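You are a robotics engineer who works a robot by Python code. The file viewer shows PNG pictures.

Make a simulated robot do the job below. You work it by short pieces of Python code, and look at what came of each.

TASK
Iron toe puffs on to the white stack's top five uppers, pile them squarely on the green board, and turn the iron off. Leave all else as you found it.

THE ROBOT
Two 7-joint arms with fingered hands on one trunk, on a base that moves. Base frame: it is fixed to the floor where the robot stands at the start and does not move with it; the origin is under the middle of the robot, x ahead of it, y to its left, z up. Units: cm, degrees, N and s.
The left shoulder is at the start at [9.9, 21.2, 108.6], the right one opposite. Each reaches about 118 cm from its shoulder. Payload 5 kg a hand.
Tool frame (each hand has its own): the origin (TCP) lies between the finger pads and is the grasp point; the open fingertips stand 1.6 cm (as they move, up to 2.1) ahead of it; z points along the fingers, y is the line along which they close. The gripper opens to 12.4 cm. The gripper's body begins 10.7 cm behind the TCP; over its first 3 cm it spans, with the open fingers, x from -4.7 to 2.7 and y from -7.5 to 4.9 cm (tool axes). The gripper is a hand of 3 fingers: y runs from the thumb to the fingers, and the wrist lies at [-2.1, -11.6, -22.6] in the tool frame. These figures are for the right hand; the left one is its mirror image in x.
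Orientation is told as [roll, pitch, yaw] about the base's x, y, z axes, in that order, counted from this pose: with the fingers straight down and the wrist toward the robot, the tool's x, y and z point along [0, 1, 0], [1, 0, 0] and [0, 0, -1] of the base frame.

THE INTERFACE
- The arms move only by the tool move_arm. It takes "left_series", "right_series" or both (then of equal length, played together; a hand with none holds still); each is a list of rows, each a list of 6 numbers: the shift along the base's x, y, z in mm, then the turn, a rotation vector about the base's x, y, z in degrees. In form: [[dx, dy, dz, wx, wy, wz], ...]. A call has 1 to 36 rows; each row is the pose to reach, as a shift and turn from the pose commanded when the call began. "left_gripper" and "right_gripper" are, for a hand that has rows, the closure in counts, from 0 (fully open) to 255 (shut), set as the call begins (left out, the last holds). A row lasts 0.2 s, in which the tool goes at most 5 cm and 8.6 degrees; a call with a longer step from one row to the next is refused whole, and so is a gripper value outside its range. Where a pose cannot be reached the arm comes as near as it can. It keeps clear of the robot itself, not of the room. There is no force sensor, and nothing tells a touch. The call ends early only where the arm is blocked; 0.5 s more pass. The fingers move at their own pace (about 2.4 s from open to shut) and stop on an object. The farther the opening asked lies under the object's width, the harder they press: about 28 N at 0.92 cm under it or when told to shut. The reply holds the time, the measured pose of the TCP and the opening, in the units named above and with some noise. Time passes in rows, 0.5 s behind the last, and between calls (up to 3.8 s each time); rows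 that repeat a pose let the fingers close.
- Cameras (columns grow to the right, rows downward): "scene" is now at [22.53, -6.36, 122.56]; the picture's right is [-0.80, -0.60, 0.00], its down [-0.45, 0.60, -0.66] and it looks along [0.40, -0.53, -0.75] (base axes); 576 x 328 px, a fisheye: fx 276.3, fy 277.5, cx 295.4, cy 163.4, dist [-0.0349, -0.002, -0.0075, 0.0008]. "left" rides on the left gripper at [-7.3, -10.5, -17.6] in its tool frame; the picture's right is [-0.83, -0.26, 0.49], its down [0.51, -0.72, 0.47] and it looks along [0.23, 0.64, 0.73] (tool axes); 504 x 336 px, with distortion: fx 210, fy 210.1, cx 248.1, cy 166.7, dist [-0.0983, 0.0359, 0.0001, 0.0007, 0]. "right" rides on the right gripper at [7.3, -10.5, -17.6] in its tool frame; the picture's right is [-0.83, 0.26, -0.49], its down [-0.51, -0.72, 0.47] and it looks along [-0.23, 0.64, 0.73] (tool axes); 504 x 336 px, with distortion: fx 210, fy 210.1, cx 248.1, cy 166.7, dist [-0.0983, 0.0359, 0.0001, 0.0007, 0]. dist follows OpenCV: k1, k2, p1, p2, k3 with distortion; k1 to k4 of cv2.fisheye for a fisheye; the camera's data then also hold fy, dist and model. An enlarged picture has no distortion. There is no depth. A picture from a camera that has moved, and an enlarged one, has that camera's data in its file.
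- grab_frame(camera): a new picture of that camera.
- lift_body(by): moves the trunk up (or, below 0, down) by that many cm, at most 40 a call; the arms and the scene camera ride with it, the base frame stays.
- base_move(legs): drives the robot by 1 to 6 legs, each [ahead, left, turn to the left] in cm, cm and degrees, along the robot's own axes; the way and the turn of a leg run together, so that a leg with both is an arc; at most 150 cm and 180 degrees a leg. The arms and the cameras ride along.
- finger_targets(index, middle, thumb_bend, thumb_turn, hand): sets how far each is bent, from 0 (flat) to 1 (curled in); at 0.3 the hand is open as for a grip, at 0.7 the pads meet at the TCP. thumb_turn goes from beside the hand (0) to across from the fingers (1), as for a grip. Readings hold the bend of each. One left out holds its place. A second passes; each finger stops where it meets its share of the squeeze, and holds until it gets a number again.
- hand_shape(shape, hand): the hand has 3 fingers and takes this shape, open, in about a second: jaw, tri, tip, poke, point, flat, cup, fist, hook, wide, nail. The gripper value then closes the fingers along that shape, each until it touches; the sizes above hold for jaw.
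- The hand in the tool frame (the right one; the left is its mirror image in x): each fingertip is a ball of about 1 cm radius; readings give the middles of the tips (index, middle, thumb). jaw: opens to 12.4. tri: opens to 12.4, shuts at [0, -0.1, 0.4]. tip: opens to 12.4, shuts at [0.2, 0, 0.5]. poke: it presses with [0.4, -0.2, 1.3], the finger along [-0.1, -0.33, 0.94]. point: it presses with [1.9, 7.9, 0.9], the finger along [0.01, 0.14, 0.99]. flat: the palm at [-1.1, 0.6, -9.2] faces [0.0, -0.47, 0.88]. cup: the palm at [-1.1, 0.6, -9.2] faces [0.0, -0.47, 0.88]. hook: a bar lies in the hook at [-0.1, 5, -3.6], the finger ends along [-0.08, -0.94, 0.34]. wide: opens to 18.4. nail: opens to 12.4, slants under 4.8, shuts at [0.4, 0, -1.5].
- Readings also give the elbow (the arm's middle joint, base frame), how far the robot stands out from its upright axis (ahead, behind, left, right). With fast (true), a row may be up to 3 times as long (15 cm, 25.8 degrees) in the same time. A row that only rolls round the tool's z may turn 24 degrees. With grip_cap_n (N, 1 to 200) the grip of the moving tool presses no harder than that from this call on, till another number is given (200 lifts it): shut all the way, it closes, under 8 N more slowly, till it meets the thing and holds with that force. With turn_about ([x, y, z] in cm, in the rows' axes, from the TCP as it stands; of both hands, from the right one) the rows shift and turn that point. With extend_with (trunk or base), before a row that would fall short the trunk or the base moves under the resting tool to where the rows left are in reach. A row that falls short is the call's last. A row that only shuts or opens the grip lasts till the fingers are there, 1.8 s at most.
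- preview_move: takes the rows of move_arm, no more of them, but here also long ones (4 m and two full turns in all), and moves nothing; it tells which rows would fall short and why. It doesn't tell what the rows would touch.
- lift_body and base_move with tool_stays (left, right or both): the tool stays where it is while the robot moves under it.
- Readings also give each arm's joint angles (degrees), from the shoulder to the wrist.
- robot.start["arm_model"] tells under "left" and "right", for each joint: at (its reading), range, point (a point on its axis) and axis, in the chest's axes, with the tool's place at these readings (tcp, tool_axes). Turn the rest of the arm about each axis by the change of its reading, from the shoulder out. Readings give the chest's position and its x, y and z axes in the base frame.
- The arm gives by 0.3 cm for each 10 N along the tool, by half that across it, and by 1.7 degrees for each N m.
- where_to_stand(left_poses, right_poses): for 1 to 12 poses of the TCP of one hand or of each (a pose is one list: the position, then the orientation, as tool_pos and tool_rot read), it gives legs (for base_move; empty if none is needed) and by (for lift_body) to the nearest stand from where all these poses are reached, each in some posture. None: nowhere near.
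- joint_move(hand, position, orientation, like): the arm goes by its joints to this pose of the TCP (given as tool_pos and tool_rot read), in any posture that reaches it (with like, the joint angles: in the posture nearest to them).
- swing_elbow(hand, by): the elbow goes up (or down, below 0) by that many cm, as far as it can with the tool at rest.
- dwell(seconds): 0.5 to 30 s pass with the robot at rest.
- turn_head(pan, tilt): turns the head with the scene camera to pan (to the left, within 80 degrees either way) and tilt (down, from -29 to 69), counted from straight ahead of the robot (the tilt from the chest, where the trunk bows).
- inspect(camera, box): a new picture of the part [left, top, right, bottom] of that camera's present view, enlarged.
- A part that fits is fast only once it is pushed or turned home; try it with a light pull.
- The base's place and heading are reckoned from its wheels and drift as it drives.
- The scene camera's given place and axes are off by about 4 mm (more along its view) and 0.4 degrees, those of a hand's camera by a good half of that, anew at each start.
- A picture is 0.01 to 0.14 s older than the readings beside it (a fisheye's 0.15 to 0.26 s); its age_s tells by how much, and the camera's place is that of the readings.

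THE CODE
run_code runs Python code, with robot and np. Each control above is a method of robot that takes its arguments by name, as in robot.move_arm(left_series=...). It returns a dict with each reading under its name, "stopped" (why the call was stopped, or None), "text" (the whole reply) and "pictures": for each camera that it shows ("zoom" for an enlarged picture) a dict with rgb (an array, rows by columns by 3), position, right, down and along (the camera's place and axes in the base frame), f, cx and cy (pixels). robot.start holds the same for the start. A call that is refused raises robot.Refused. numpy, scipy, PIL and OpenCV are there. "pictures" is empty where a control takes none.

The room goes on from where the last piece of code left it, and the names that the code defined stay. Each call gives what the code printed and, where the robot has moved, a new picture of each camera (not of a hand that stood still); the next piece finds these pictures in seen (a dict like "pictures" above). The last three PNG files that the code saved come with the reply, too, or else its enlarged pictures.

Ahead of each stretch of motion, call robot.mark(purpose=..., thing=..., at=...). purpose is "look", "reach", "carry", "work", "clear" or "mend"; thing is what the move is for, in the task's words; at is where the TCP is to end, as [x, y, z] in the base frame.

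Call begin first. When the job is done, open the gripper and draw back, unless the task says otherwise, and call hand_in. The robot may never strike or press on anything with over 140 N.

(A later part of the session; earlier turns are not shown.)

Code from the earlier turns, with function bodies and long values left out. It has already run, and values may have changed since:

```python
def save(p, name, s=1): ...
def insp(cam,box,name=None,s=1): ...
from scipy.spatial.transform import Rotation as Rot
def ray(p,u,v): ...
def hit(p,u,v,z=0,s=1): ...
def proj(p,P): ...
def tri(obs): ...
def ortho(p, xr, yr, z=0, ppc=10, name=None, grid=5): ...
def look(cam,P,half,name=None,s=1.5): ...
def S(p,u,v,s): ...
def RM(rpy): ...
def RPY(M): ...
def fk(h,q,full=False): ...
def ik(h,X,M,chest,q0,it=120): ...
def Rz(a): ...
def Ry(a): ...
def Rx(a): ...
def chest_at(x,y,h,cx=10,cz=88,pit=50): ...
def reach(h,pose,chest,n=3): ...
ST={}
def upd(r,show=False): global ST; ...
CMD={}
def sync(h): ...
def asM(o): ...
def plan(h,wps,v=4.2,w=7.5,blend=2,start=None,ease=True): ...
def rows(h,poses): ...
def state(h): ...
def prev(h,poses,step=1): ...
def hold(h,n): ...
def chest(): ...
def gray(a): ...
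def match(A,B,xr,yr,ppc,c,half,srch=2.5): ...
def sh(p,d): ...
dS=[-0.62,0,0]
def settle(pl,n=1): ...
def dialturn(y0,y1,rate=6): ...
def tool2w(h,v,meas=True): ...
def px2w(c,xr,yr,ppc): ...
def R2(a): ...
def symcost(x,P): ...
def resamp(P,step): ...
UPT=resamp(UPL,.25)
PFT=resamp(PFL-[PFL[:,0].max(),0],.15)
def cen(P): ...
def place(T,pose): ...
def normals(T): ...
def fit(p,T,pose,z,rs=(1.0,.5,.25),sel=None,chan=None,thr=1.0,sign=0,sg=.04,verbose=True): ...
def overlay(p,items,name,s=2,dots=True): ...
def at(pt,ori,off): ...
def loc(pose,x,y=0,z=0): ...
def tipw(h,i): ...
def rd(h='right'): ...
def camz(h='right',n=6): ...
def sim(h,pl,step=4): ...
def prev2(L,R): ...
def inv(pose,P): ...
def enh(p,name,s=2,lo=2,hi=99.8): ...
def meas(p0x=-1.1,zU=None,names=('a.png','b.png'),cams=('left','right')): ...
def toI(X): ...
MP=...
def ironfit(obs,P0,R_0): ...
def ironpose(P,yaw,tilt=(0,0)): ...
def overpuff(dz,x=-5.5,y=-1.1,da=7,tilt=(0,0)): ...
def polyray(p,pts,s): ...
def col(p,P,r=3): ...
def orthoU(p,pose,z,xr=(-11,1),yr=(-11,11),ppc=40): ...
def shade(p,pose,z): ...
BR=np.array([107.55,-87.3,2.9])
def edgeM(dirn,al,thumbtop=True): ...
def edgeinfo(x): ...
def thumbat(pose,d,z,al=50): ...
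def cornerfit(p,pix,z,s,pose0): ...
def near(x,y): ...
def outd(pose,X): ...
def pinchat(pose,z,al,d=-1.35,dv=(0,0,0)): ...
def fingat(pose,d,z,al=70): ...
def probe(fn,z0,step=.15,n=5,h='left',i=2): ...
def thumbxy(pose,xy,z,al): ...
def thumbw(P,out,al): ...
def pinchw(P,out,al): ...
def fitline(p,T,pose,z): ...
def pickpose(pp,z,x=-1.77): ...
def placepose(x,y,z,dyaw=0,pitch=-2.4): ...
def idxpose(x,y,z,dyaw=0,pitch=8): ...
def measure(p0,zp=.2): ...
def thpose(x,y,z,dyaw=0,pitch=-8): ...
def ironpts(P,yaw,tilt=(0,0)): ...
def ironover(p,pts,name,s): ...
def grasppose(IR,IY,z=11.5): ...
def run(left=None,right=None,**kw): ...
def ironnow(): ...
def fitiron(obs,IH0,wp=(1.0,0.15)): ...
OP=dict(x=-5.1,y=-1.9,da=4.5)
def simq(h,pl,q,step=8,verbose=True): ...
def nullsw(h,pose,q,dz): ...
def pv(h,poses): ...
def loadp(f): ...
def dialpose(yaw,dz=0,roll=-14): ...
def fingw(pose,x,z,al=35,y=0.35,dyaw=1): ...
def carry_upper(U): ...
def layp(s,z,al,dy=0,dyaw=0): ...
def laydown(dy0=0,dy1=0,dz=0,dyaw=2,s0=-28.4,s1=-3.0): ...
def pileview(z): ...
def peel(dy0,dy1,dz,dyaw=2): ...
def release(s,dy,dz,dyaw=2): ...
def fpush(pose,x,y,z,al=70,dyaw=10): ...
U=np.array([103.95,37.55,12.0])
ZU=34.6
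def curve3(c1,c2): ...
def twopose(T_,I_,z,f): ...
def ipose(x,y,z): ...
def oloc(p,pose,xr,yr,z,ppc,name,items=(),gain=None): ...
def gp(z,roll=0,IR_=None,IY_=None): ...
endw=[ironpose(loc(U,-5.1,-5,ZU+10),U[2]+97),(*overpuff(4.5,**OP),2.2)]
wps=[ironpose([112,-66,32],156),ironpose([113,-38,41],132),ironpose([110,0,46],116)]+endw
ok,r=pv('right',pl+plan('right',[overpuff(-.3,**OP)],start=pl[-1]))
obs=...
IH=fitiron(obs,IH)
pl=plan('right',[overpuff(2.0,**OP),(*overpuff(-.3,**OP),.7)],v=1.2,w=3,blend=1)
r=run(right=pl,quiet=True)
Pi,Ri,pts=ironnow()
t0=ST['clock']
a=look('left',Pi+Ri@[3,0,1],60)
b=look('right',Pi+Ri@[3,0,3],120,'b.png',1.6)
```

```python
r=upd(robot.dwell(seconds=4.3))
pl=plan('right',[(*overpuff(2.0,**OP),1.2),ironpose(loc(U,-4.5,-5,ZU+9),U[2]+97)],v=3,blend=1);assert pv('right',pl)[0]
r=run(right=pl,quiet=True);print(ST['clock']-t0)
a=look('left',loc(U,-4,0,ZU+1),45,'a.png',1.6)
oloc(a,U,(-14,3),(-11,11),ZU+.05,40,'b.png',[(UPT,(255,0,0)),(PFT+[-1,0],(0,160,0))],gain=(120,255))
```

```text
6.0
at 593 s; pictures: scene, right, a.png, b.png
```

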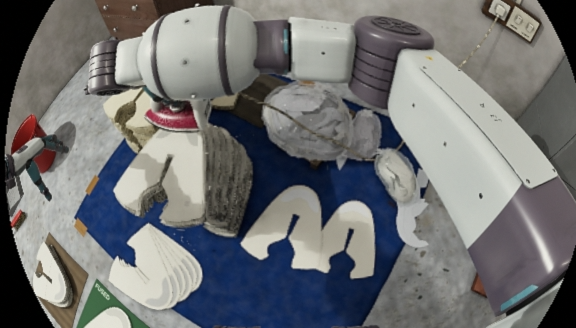

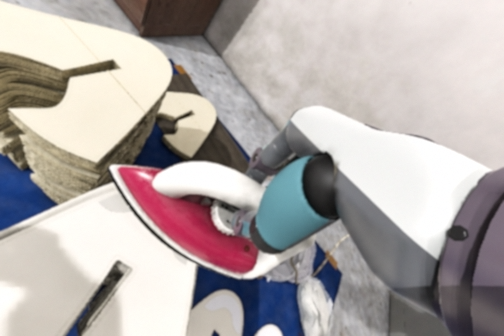

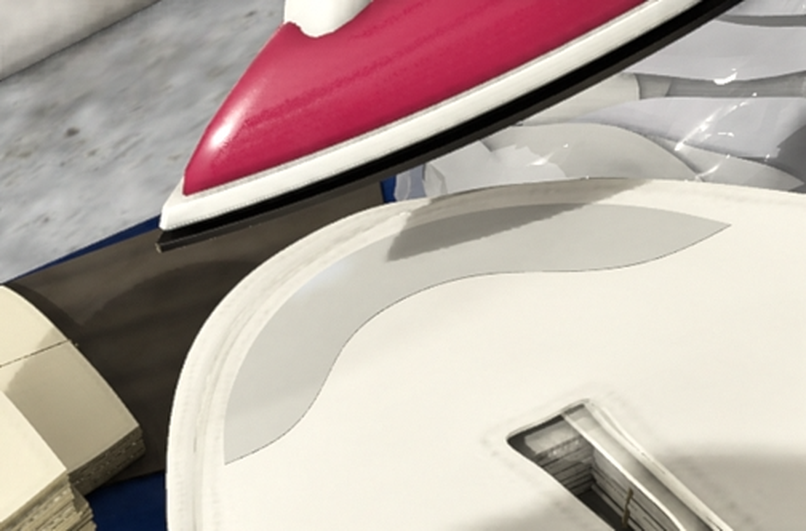

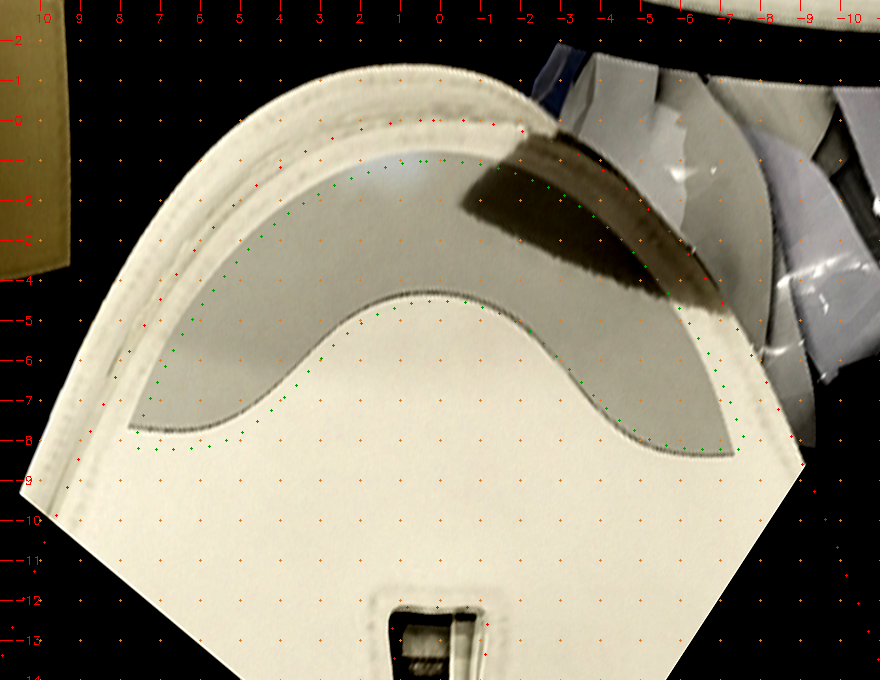

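```python
OP2=dict(x=-1.4,y=-1.6,da=3)
pl=plan('right',[overpuff(2.0,**OP2),(*overpuff(-.25,**OP2),.8)],v=2.5,w=4,blend=1);assert pv('right',pl)[0]
r=run(right=pl,quiet=True);print(rd());t0=ST['clock']
a=look('left',loc(U,-4,0,ZU+1),45,'c.png',1.6)
r=upd(robot.dwell(seconds=4.0))
robot.mark(purpose="carry",thing="iron",at=[108.0,-87.4,10.3])
pl=plan('right',[(*overpuff(2.0,**OP2),1.2),ironpose(loc(U,-2.5,-8,ZU+9.5),U[2]+97)],v=3,blend=1);assert pv('right',pl)[0]
r=run(right=pl,quiet=True);print(ST['clock']-t0)
a=look('left',loc(U,-4,0,ZU+1),45,'a.png',1.6)
oloc(a,U,(-14,3),(-11,11),ZU+.05,40,'b.png',[(UPT,(255,0,0)),(PFT+[-1,0],(0,160,0))],gain=(120,255))
```

```text
tcp [102.7, 35.27, 41.88] cmdz 41.80 rot [-7.4, -0.9, 13.2] | idx [103.    36.53  41.63] th [101.66  35.25  41.7 ] | tips [1.18, 0.58, 0.11] [0.24, -1.02, 0.13] w 0.67
5.800000000000068
at 601 s; pictures: scene, right, c.png, a.png, b.png
```

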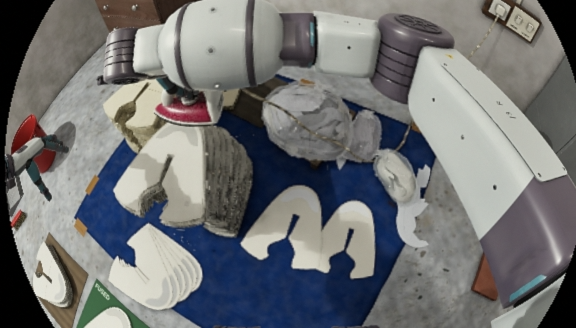

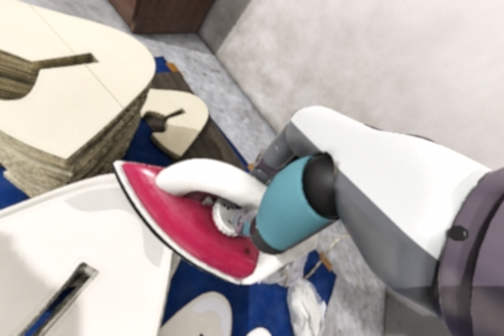

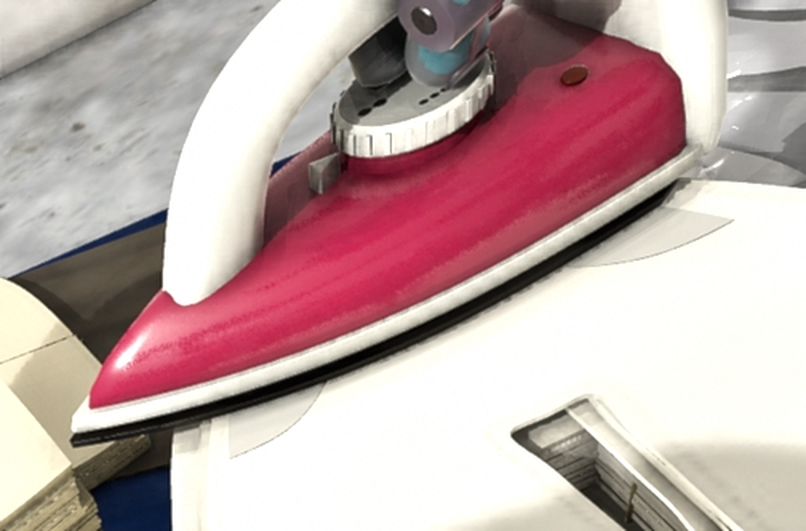

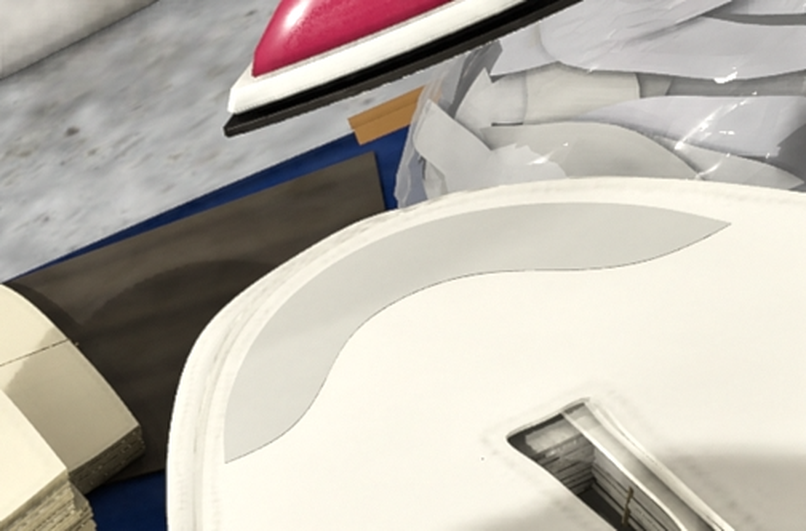

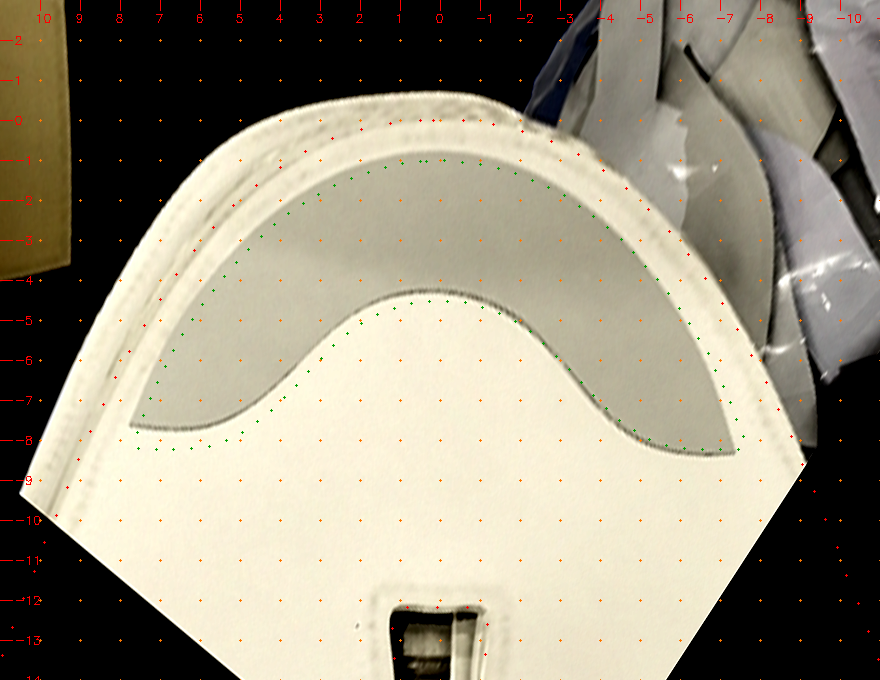

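```python
s=insp('scene',[300,60,480,260],'a.png',1.3)
ref=loadp('pics/059_scene') if False else None
import glob;fs=sorted(glob.glob('pics/*scene*'));print(len(fs),fs[:3],fs[-3:])
```

```text
574 ['pics/000_scene.json', 'pics/000_scene.png', 'pics/001_scene.json'] ['pics/990_scene.png', 'pics/998_scene.json', 'pics/998_scene.png']
at 601 s; pictures: a.png
```

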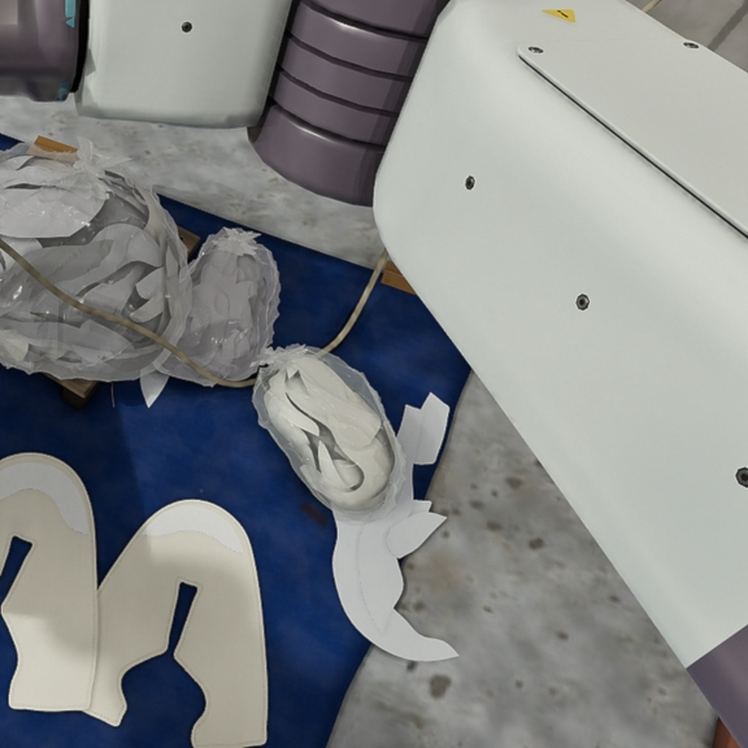

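```python
import json
ref=loadp('pics/059_scene.json');print(ref['position'],ref['along'],ref.get('model'))
now=robot.grab_frame(camera='scene')['pictures']['scene'];print(now['position'],now['along'])
ortho(ref,(95,175),(-75,5),z=4,ppc=10,name='a.png');ortho(now,(95,175),(-75,5),z=4,ppc=10,name='b.png')
# early pictures that show the bags
fs=sorted(glob.glob('pics/*.json'),key=lambda f:int(f.split('/')[1].split('_')[0]))
for f in fs[:75]:
    d=json.load(open(f));
    try:
        p=loadp(f);uv=proj(p,[135,-33,4])[0];h,w=p['rgb'].shape[:2]
        if 0<uv[0]<w and 0<uv[1]<h: print(f,p.get('model'),round(p['f']),uv.round(0),np.round(p['position']))
    except Exception as e: pass
```

```text
[72.48, -11.5, 96.9] [0.433, 0.181, -0.883] fisheye
[ 72.56 -11.44  96.79] [ 0.43  0.18 -0.88]
pics/000_left.json radial 210 [334. 161.] [ 69. -18. 115.]
pics/000_scene.json fisheye 276 [168. 185.] [ 23.  -6. 123.]
pics/000_right.json radial 210 [227.   8.] [ 39. -54.  37.]
pics/001_right.json radial 210 [227.   8.] [ 39. -54.  37.]
pics/001_left.json radial 210 [334. 161.] [ 69. -18. 115.]
pics/001_scene.json fisheye 276 [168. 185.] [ 23.  -6. 123.]
pics/002_zoom.json None 134 [220. 299.] [ 23.  -6. 123.]
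pics/004_zoom.json None 302 [337.  63.] [ 69. -18. 115.]
pics/006_left.json radial 210 [334. 161.] [ 69. -18. 115.]
pics/006_scene.json fisheye 276 [369. 104.] [ 24.   1. 121.]
pics/006_right.json radial 210 [227.   8.] [ 39. -54.  37.]
pics/012_zoom.json None 1016 [401. 224.] [ 24.   1. 121.]
pics/013_zoom.json None 205 [388. 219.] [ 24.   1. 121.]
pics/039_right.json radial 210 [227.   8.] [ 39. -54.  37.]
pics/039_left.json radial 210 [334. 161.] [ 69. -18. 115.]
pics/039_scene.json fisheye 276 [369. 104.] [ 24.   1. 121.]
pics/041_scene.json fisheye 276 [396. 189.] [ 65. -14. 121.]
pics/041_right.json radial 210 [191.  82.] [100. -59.  37.]
pics/041_left.json radial 210 [422. 238.] [113. -14. 115.]
pics/044_scene.json fisheye 276 [416. 182.] [ 72. -11.  97.]
pics/046_scene.json fisheye 276 [416. 182.] [ 72. -11.  97.]
pics/046_left.json radial 210 [429. 225.] [113. -14.  94.]
pics/046_right.json radial 210 [191.  83.] [100. -59.  37.]
pics/047_scene.json fisheye 276 [416. 182.] [ 72. -11.  97.]
pics/049_scene.json fisheye 276 [416. 182.] [ 72. -11.  97.]
pics/052_scene.json fisheye 276 [178. 189.] [ 70. -20.  97.]
pics/054_scene.json fisheye 276 [178. 189.] [ 70. -20.  97.]
pics/056_right.json radial 210 [191.  83.] [100. -59.  37.]
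pics/056_left.json radial 210 [430. 225.] [113. -14.  94.]
pics/056_scene.json fisheye 276 [178. 189.] [ 70. -20.  97.]
pics/059_right.json radial 210 [191.  83.] [100. -59.  37.]
pics/059_scene.json fisheye 276 [404. 163.] [ 72. -12.  97.]
pics/059_left.json radial 210 [430. 225.] [113. -14.  94.]
pics/060_scene.json fisheye 276 [404. 163.] [ 72. -12.  97.]
pics/066_scene.json fisheye 276 [404. 163.] [ 72. -12.  97.]
pics/068_left.json radial 210 [430. 225.] [113. -14.  94.]
pics/068_scene.json fisheye 276 [404. 163.] [ 72. -12.  97.]
pics/071_scene.json fisheye 276 [404. 163.] [ 72. -12.  97.]
at 601 s; pictures: a.png, b.png
```

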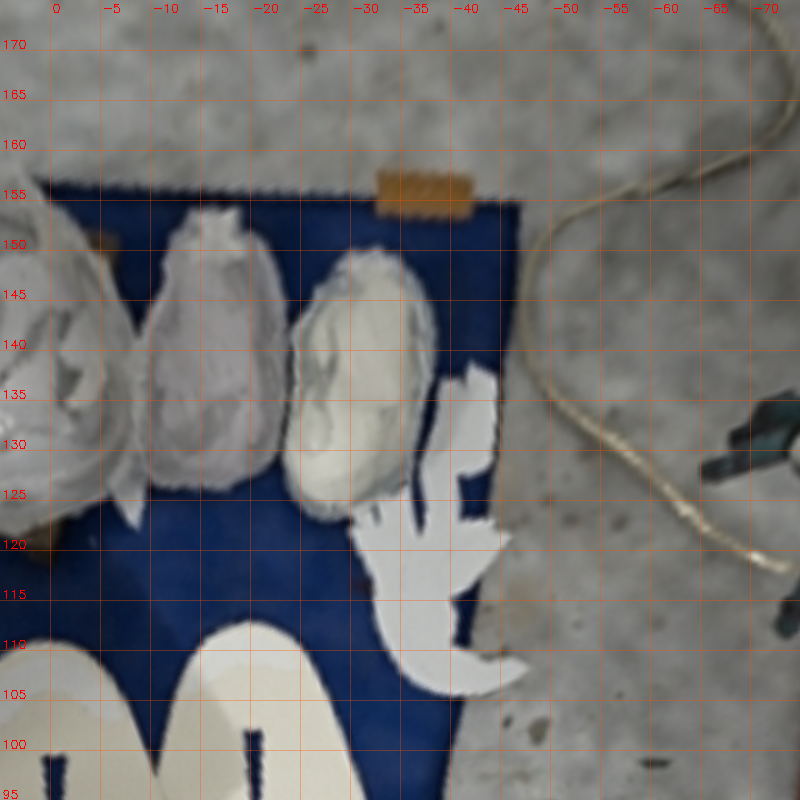

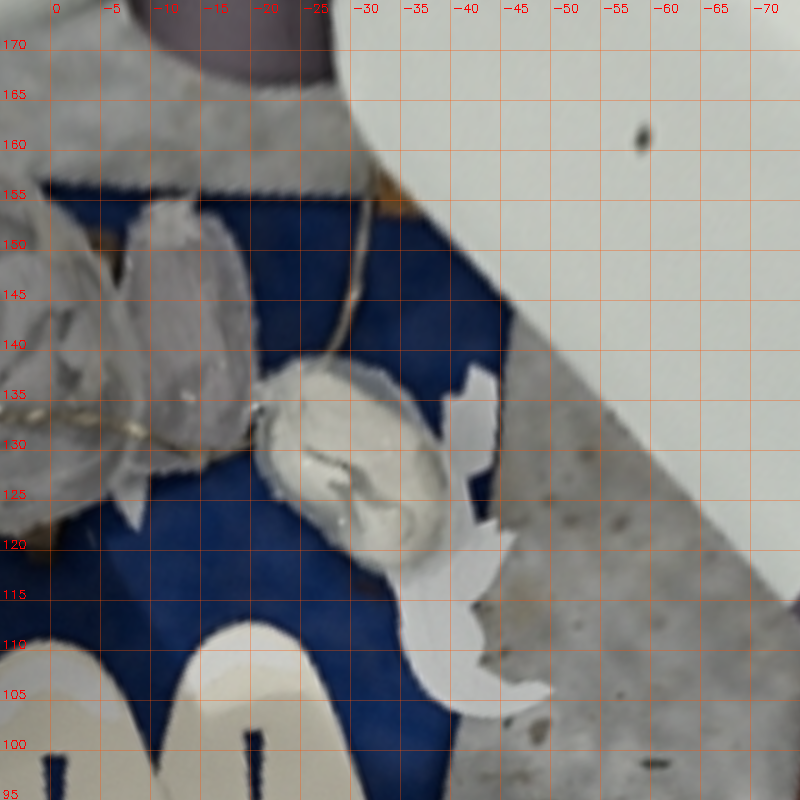

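```python
p41=loadp('pics/041_scene.json');p6=loadp('pics/006_scene.json')
save(ref,'a.png',2);save(p6,'b.png',2);save(now,'c.png',2)
```

```text
at 601 s; pictures: a.png, b.png, c.png
```

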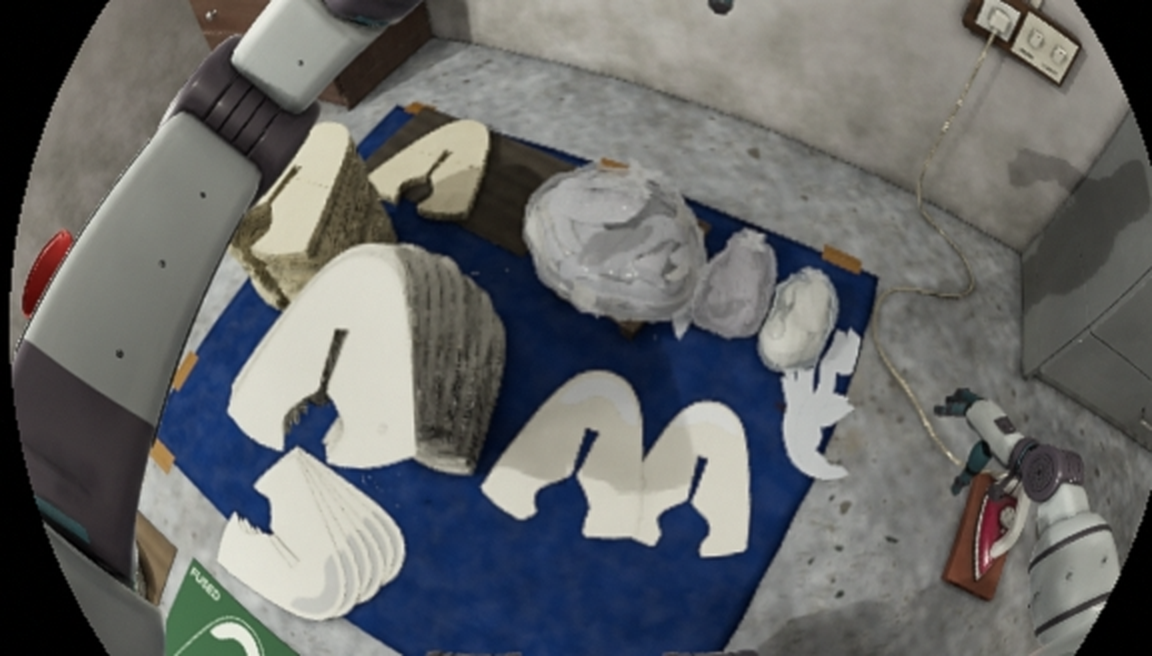

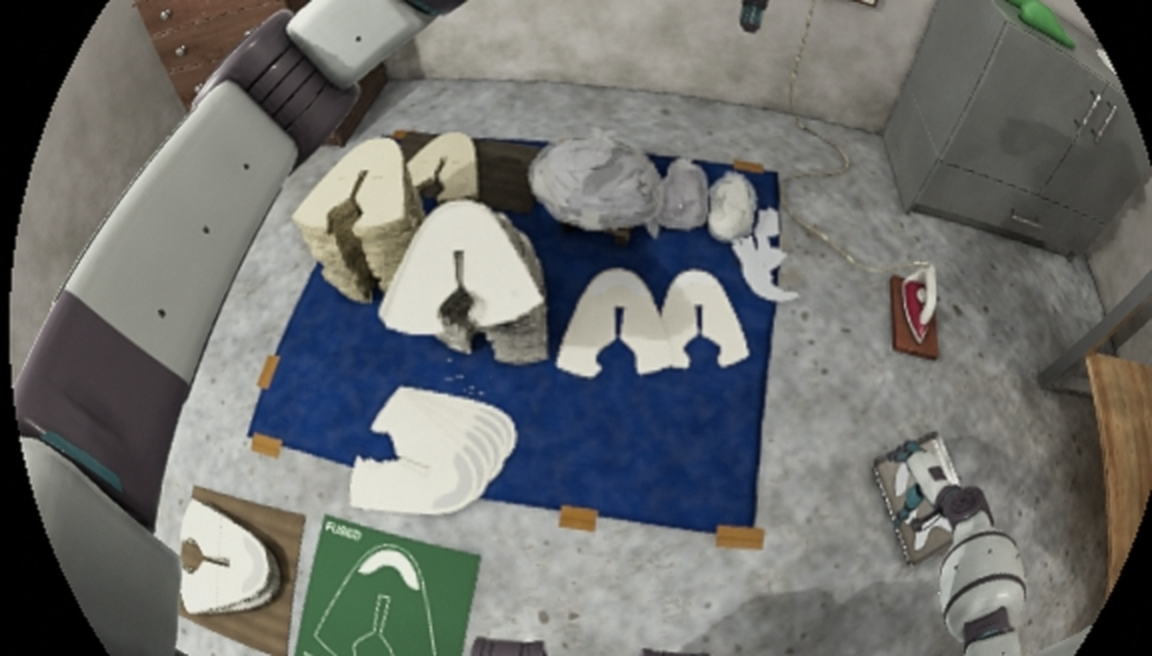

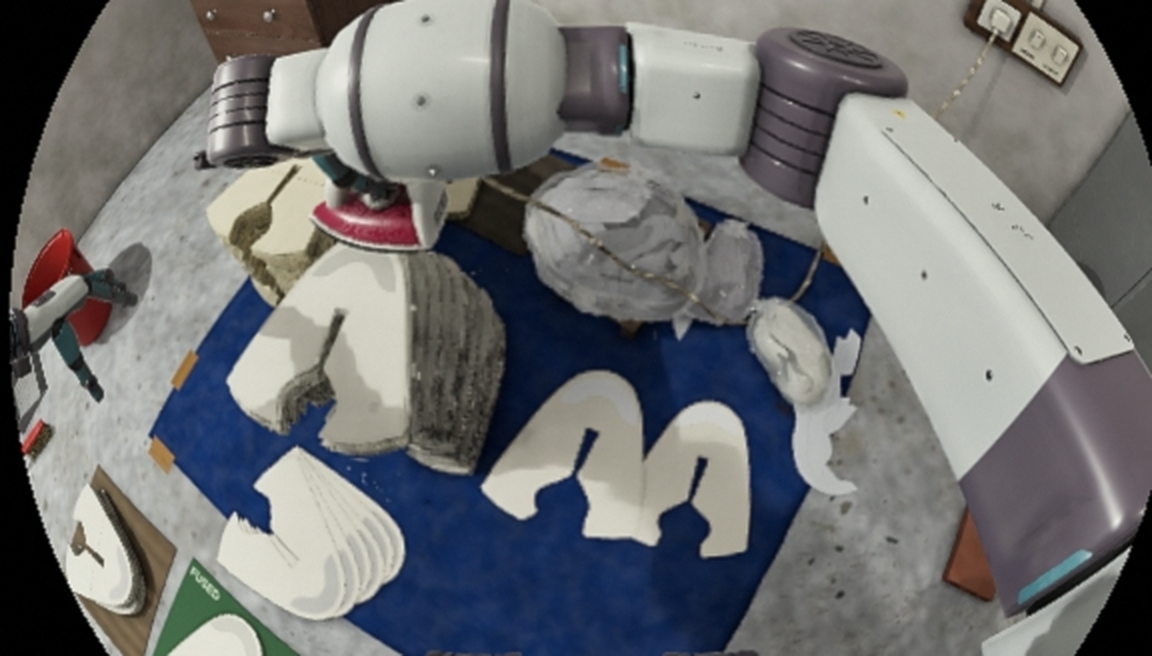

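```python
wl=[hit(ref,*uv,0,2) for uv in ((600,72),(800,135),(920,195),(1015,250))];print(np.round(wl))
xw=np.mean([w[0] for w in wl[1:]])-3
o,d=ray(ref,993/2,33/2);SK=o+d*(xw-o[0])/d[0];print('socket',SK)
cp=[hit(ref,*uv,.4,2) for uv in ((920,200),(940,232),(965,262),(970,285),(955,294),(900,290),(882,300),(876,340),(895,375),(925,415),(945,455))]
cp=np.array([SK]+cp+[[115,-84,13]]);print(cp.round(0));L=np.linalg.norm(np.diff(cp,axis=0),axis=1).sum();print('L',L)
from scipy.optimize import brentq
def caten(A,B,L):
    h=np.linalg.norm((B-A)[:2]);
    # with floor: hanging lengths s=sqrt(z^2+2az), spans a*acosh(1+z/a)
    def ex(a): return sum(np.sqrt(z*z+2*a*z)-a*np.arccosh(1+z/a) for z in (A[2],B[2]))+h-L
    if ex(1e-3)<0: return 'slack',0
    a=brentq(ex,1e-3,1e5);sp=[a*np.arccosh(1+z/a) for z in (A[2],B[2])]
    if sum(sp)<=h: return 'floor from %.0f to %.0f cm of %.0f'%(sp[0],h-sp[1],h),0
    v=B[2]-A[2];a=brentq(lambda a:2*a*np.sinh(h/2/a)-np.sqrt(L*L-v*v),5,1e5);x0=h/2-a*np.arctanh(v/L)
    zl=A[2]-a*(np.cosh(x0/a)-1);P=A[:2]+(B-A)[:2]*x0/h
    zz=lambda x:zl+a*(np.cosh(((x-A[0])/(B[0]-A[0])*h-x0)/a)-1)
    return 'low',P.round(0),round(zl,1),'z at x=150,135,122',[round(zz(x),1) for x in (150,135,122)]
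for B in ([104,22,55],[104,22,65],[104,22,75],[110,0,60],[110,0,70],[110,0,80],[112,-25,70],[112,-25,80],[112,-25,90]):
    print(B,caten(SK,np.array(B,float),L))
```

```text
[[199.  39.   0.]
 [198. -22.   0.]
 [193. -60.   0.]
 [191. -95.   0.]]
socket [191.01 -55.46  56.7 ]
[[191. -55.  57.]
 [191. -60.   0.]
 [182. -66.   0.]
 [175. -75.   0.]
 [168. -76.   0.]
 [163. -71.   0.]
 [157. -55.   0.]
 [152. -50.   0.]
 [141. -50.   0.]
 [134. -56.   0.]
 [128. -65.   0.]
 [121. -72.   0.]
 [115. -84.  13.]]
L 176.61122033496522
[104, 22, 55] ('floor from 49 to 68 cm of 116', 0)
[104, 22, 65] ('low', array([149., -18.]), np.float64(1.1), 'z at x=150,135,122', [np.float64(1.2), np.float64(6.0), np.float64(20.8)])
[104, 22, 75] ('low', array([150., -19.]), np.float64(6.2), 'z at x=150,135,122', [np.float64(6.2), np.float64(12.2), np.float64(28.3)])
[110, 0, 60] ('floor from 31 to 67 cm of 98', 0)
[110, 0, 70] ('floor from 40 to 55 cm of 98', 0)
[110, 0, 80] ('low', array([153., -30.]), np.float64(1.5), 'z at x=150,135,122', [np.float64(1.8), np.float64(11.9), np.float64(36.2)])
[112, -25, 70] ('floor from 26 to 57 cm of 85', 0)
[112, -25, 80] ('floor from 34 to 46 cm of 85', 0)
[112, -25, 90] ('low', array([155., -42.]), np.float64(2.0), 'z at x=150,135,122', [np.float64(2.7), np.float64(15.2), np.float64(45.0)])
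at 601 s; pictures: none, as the robot has not moved
```

```python
print(BR,ST['right_joint angles'])
endb=[ironpose([109.5,-84.5,13],168.5),(*ironpose(BR+[0,0,3.5],168.5),2.2)]
good=[]
for xm in (134,130):
  for zm in (50,44):
    for ys in ((115,125,140,160),(112,118,130,152),(120,135,148,163)):
        wps=[ironpose([xm-14,5,zm+2],ys[0]),ironpose([xm-1,-22,zm],ys[1]),ironpose([xm,-48,zm-8],ys[2]),ironpose([xm-12,-74,25],ys[3])]+endb
        pl=plan('right',wps,v=4.4)
        ok,r=pv('right',pl+plan('right',[ironpose(BR+[0,-.35,-.25],168.5)],start=pl[-1]))
        print(xm,zm,ys,len(pl),ok,'' if ok else r['text'][28:170].replace('\n',' '))
```

```text
[107.55 -87.3    2.9 ] [120.9, -0.8, -88.4, 91.8, 36.8, -102.5, 90.0]
134 50 (115, 125, 140, 160) 38 True 
134 50 (112, 118, 130, 152) 38 True 
134 50 (120, 135, 148, 163) 38 True 
134 44 (115, 125, 140, 160) 37 True 
134 44 (112, 118, 130, 152) 37 True 
134 44 (120, 135, 148, 163) 37 True 
130 50 (115, 125, 140, 160) 37 True 
130 50 (112, 118, 130, 152) 37 True 
130 50 (120, 135, 148, 163) 37 True 
130 44 (115, 125, 140, 160) 36 True 
130 44 (112, 118, 130, 152) 36 True 
130 44 (120, 135, 148, 163) 36 True
at 601 s; pictures: scene
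```

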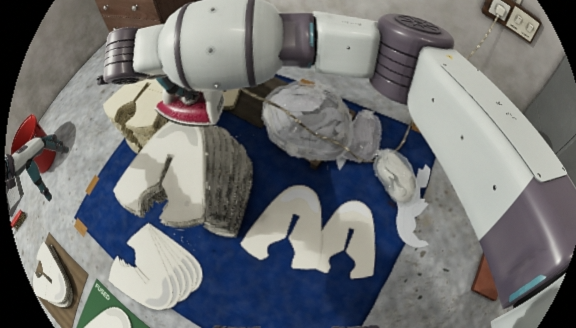

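```python
xm,zm,ys=134,50,(120,135,148,163)
wps=[ironpose([xm-14,5,zm+2],ys[0]),ironpose([xm-1,-22,zm],ys[1]),ironpose([xm,-48,zm-8],ys[2]),ironpose([xm-12,-74,25],ys[3]),(*ironpose([108.3,-86.3,9],168.5),3.2)]
pl=plan('right',wps,v=4.4);assert pv('right',pl+plan('right',[ironpose(BR+[0,-.35,-.25],168.5)],start=pl[-1]))[0]
r=run(right=pl,quiet=True);print(rd(),ST['right_joint angles'])
Pi,Ri,pts=ironnow()
b=look('right',Pi+Ri@[3,0,3],120);s=look('scene',Pi+Ri@[2,0,4],36)
ironover(b,pts,'a.png',1.6);ironover(sh(s,dS),pts,'b.png',1.3)
now=robot.grab_frame(camera='scene')['pictures']['scene'];ortho(now,(95,175),(-95,5),z=4,ppc=9,name='c.png');
```

```text
tcp [108.8, -86.39, 15.89] cmdz 16.45 rot [-7.6, -0.5, 76.5] | idx [108.19 -85.48  15.58] th [108.5  -87.23  15.71] | tips [0.84, 0.74, 0.21] [0.12, -0.89, 0.16] w 0.66 [22.4, 50.8, 25.6, 49.5, 104.0, -73.8, -122.7]
at 613 s; pictures: scene, right, a.png, b.png, c.png
```

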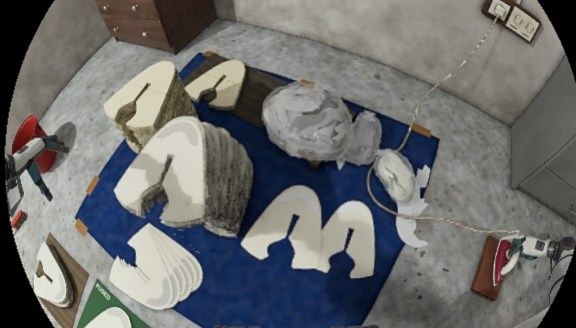

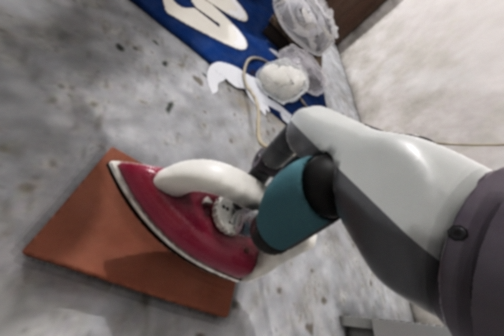

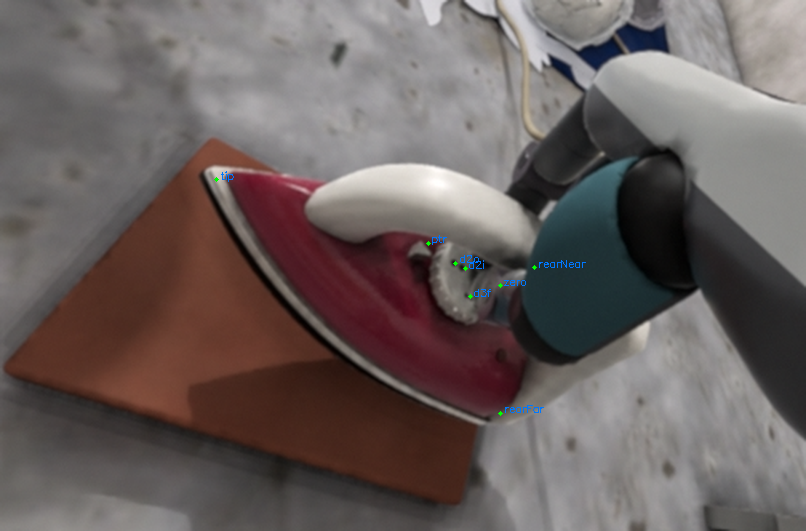

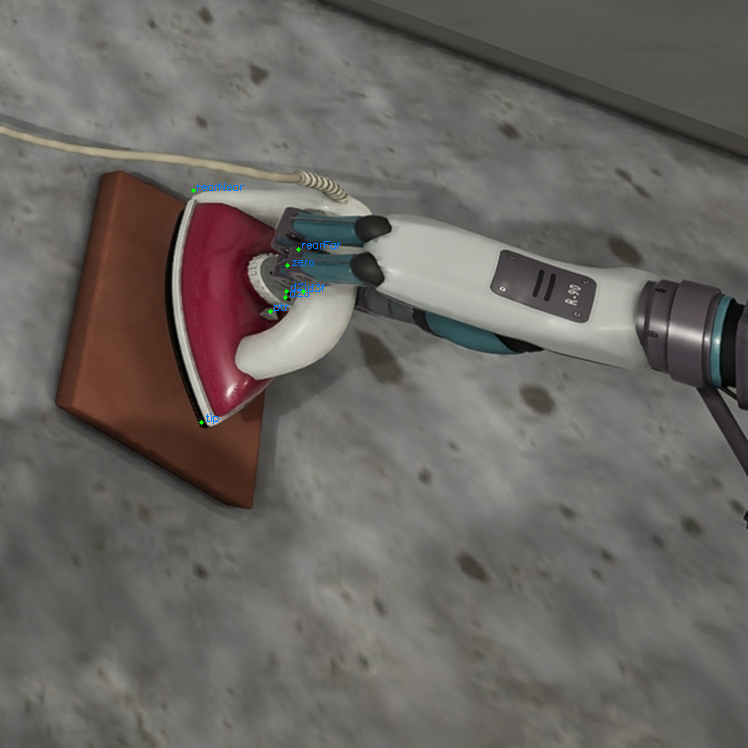

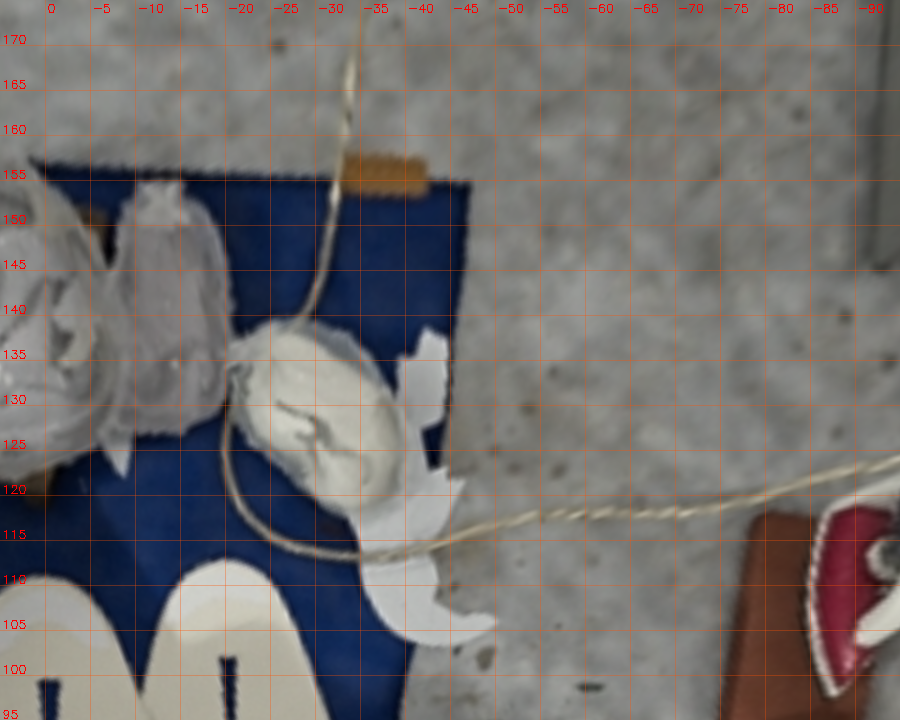

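```python
sS=sh(s,dS)
IH=fitiron([(b,1.6,'tip',(200,174)),(b,1.6,'d2o',(453,257)),(b,1.6,'d3f',(466,291)),(b,1.6,'rearFar',(492,422)),(sS,1.3,'tip',(205,427)),(sS,1.3,'ptr',(268,314)),(sS,1.3,'rearNear',(191,198))],IH)
Pi,Ri,pts=ironnow();print(IH[0],Pi,Rot.from_matrix(Ri).as_euler('xyz',degrees=True))
pl=plan('right',[ironpose(BR+[0,0,2.0],168.5),(*ironpose(BR+[0,-.1,0.0],168.5),.7)],v=1.6,w=3,blend=1);assert pv('right',pl)[0]
r=run(right=pl,quiet=True);print(rd());Pi,Ri,pts=ironnow();print(Pi,Rot.from_matrix(Ri).as_euler('xyz',degrees=True))
b=look('right',Pi+Ri@[3,0,3],120);s=look('scene',Pi+Ri@[2,0,4],32)
ironover(b,pts,'a.png',1.6);ironover(sh(s,dS),pts,'b.png',1.3)
```

```text
dx [ 0.47 -0.54  0.    6.47  1.47  0.72] res [ 0.34 -0.01 -0.13  0.06 -0.05  0.02  0.02 -0.1   0.03  0.2  -0.06 -0.07  0.08 -0.01]
[ 1.93 -0.41  7.32] [107.8  -86.5    8.38] [  6.05  -1.72 166.44]
Traceback (most recent call last):
  File "code273", line 4, in <module>
    pl=plan('right',[ironpose(BR+[0,0,2.0],168.5),(*ironpose(BR+[0,-.1,0.0],168.5),.7)],v=1.6,w=3,blend=1);assert pv('right',pl)[0]
                                                                                                                  ~~~~~~~~~~~~~~^^^
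AssertionError
at 613 s; pictures: scene
```

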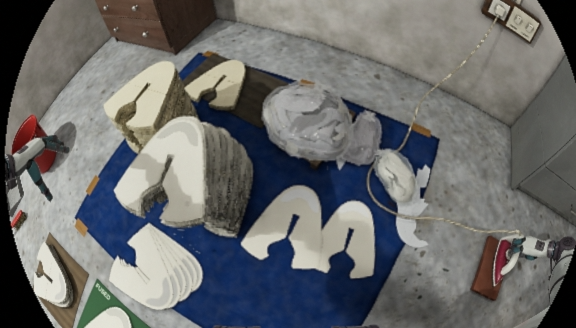

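```python
for tl in (3,4,5,6):
    pl=plan('right',[ironpose(BR+[0,0.2,2.2],168.5,(tl,0)),(*ironpose(BR+[0,0.5,0.15],168.5,(tl,0)),.7)],v=1.6,w=3,blend=1);ok=pv('right',pl)[0];print(tl,ok,pl[-1][0],RPY(pl[-1][1]))
    if ok: break
assert ok
r=run(right=pl,quiet=True);print(rd());Pi,Ri,pts=ironnow();print(Pi,Rot.from_matrix(Ri).as_euler('xyz',degrees=True))
b=look('right',Pi+Ri@[3,0,3],120);s=look('scene',Pi+Ri@[2,0,4],32)
pts={k:BR+Rz(168.5)@v for k,v in MP.items()}
ironover(b,pts,'a.png',1.6);ironover(sh(s,dS),pts,'b.png',1.3)
```

```text
3 True [108.24 -87.    10.6 ] [-9.32 -3.55 78.58]
tcp [108.04, -87.05, 10.56] cmdz 10.60 rot [-8.9, -3.5, 78.3] | idx [107.41 -86.14  10.27] th [107.77 -87.89  10.33] | tips [0.84, 0.74, 0.21] [0.12, -0.89, 0.16] w 0.70
[107.29 -86.84   3.02] [  3.05  -0.42 168.25]
at 615 s; pictures: scene, right, a.png, b.png
```

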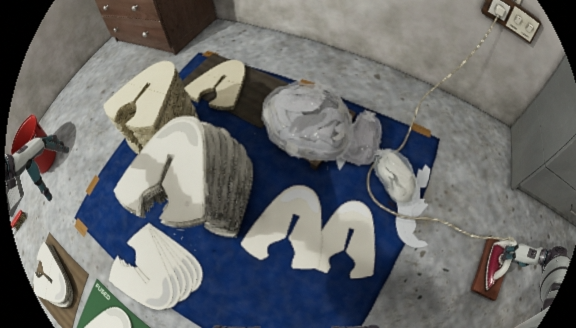

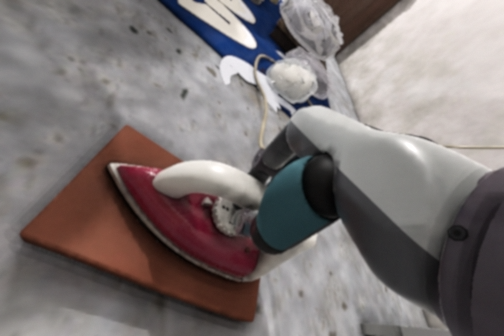

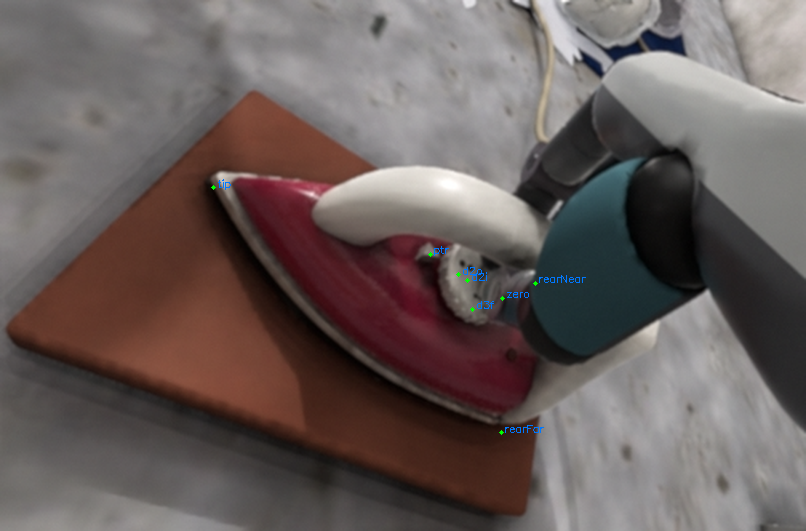

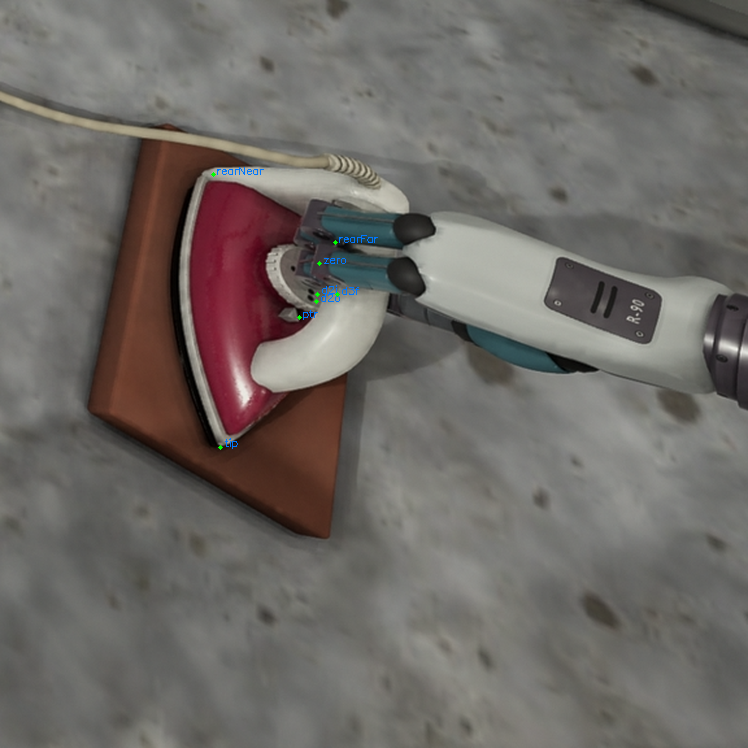

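```python
P,M=CMD['right']
robot.mark(purpose="clear",thing="iron",at=[106.0,-85.0,22.0])
pl=[(P+[0,0,z],M) for z in (.1,.3,.5,.7,.9,1.1,1.4)]
pl+=plan('right',[(P+[0,0,7],M,2),(np.array([104,-84,23]),RM([-4,-2,72]))],v=3,blend=1.5,start=pl[-1]);assert pv('right',pl)[0]
r=run(right=pl,rg=80,quiet=True);print(rd(),ST['right_joint angles'])
s=look('scene',[107.8,-87.2,8.4],9);ortho(sh(s,dS),(103,112.5),(-92,-82.5),z=8.42,ppc=60,name='a.png',grid=1)
s=look('scene',[106,-87,6],30);pts={k:BR+Rz(168.5)@v for k,v in MP.items()};ironover(sh(s,dS),pts,'b.png',1.3)
```

```text
tcp [103.8, -83.92, 22.8] cmdz 23.00 rot [-4.1, -2.3, 72.0] | idx [104.59 -78.73  22.42] th [102.16 -89.02  22.19] | tips [0.89, 5.16, 0.53] [0.01, -5.38, 0.39] w 8.54 [4.3, 48.7, 37.2, 69.3, 107.5, -72.3, -108.4]
at 618 s; pictures: scene, right, a.png, b.png
```

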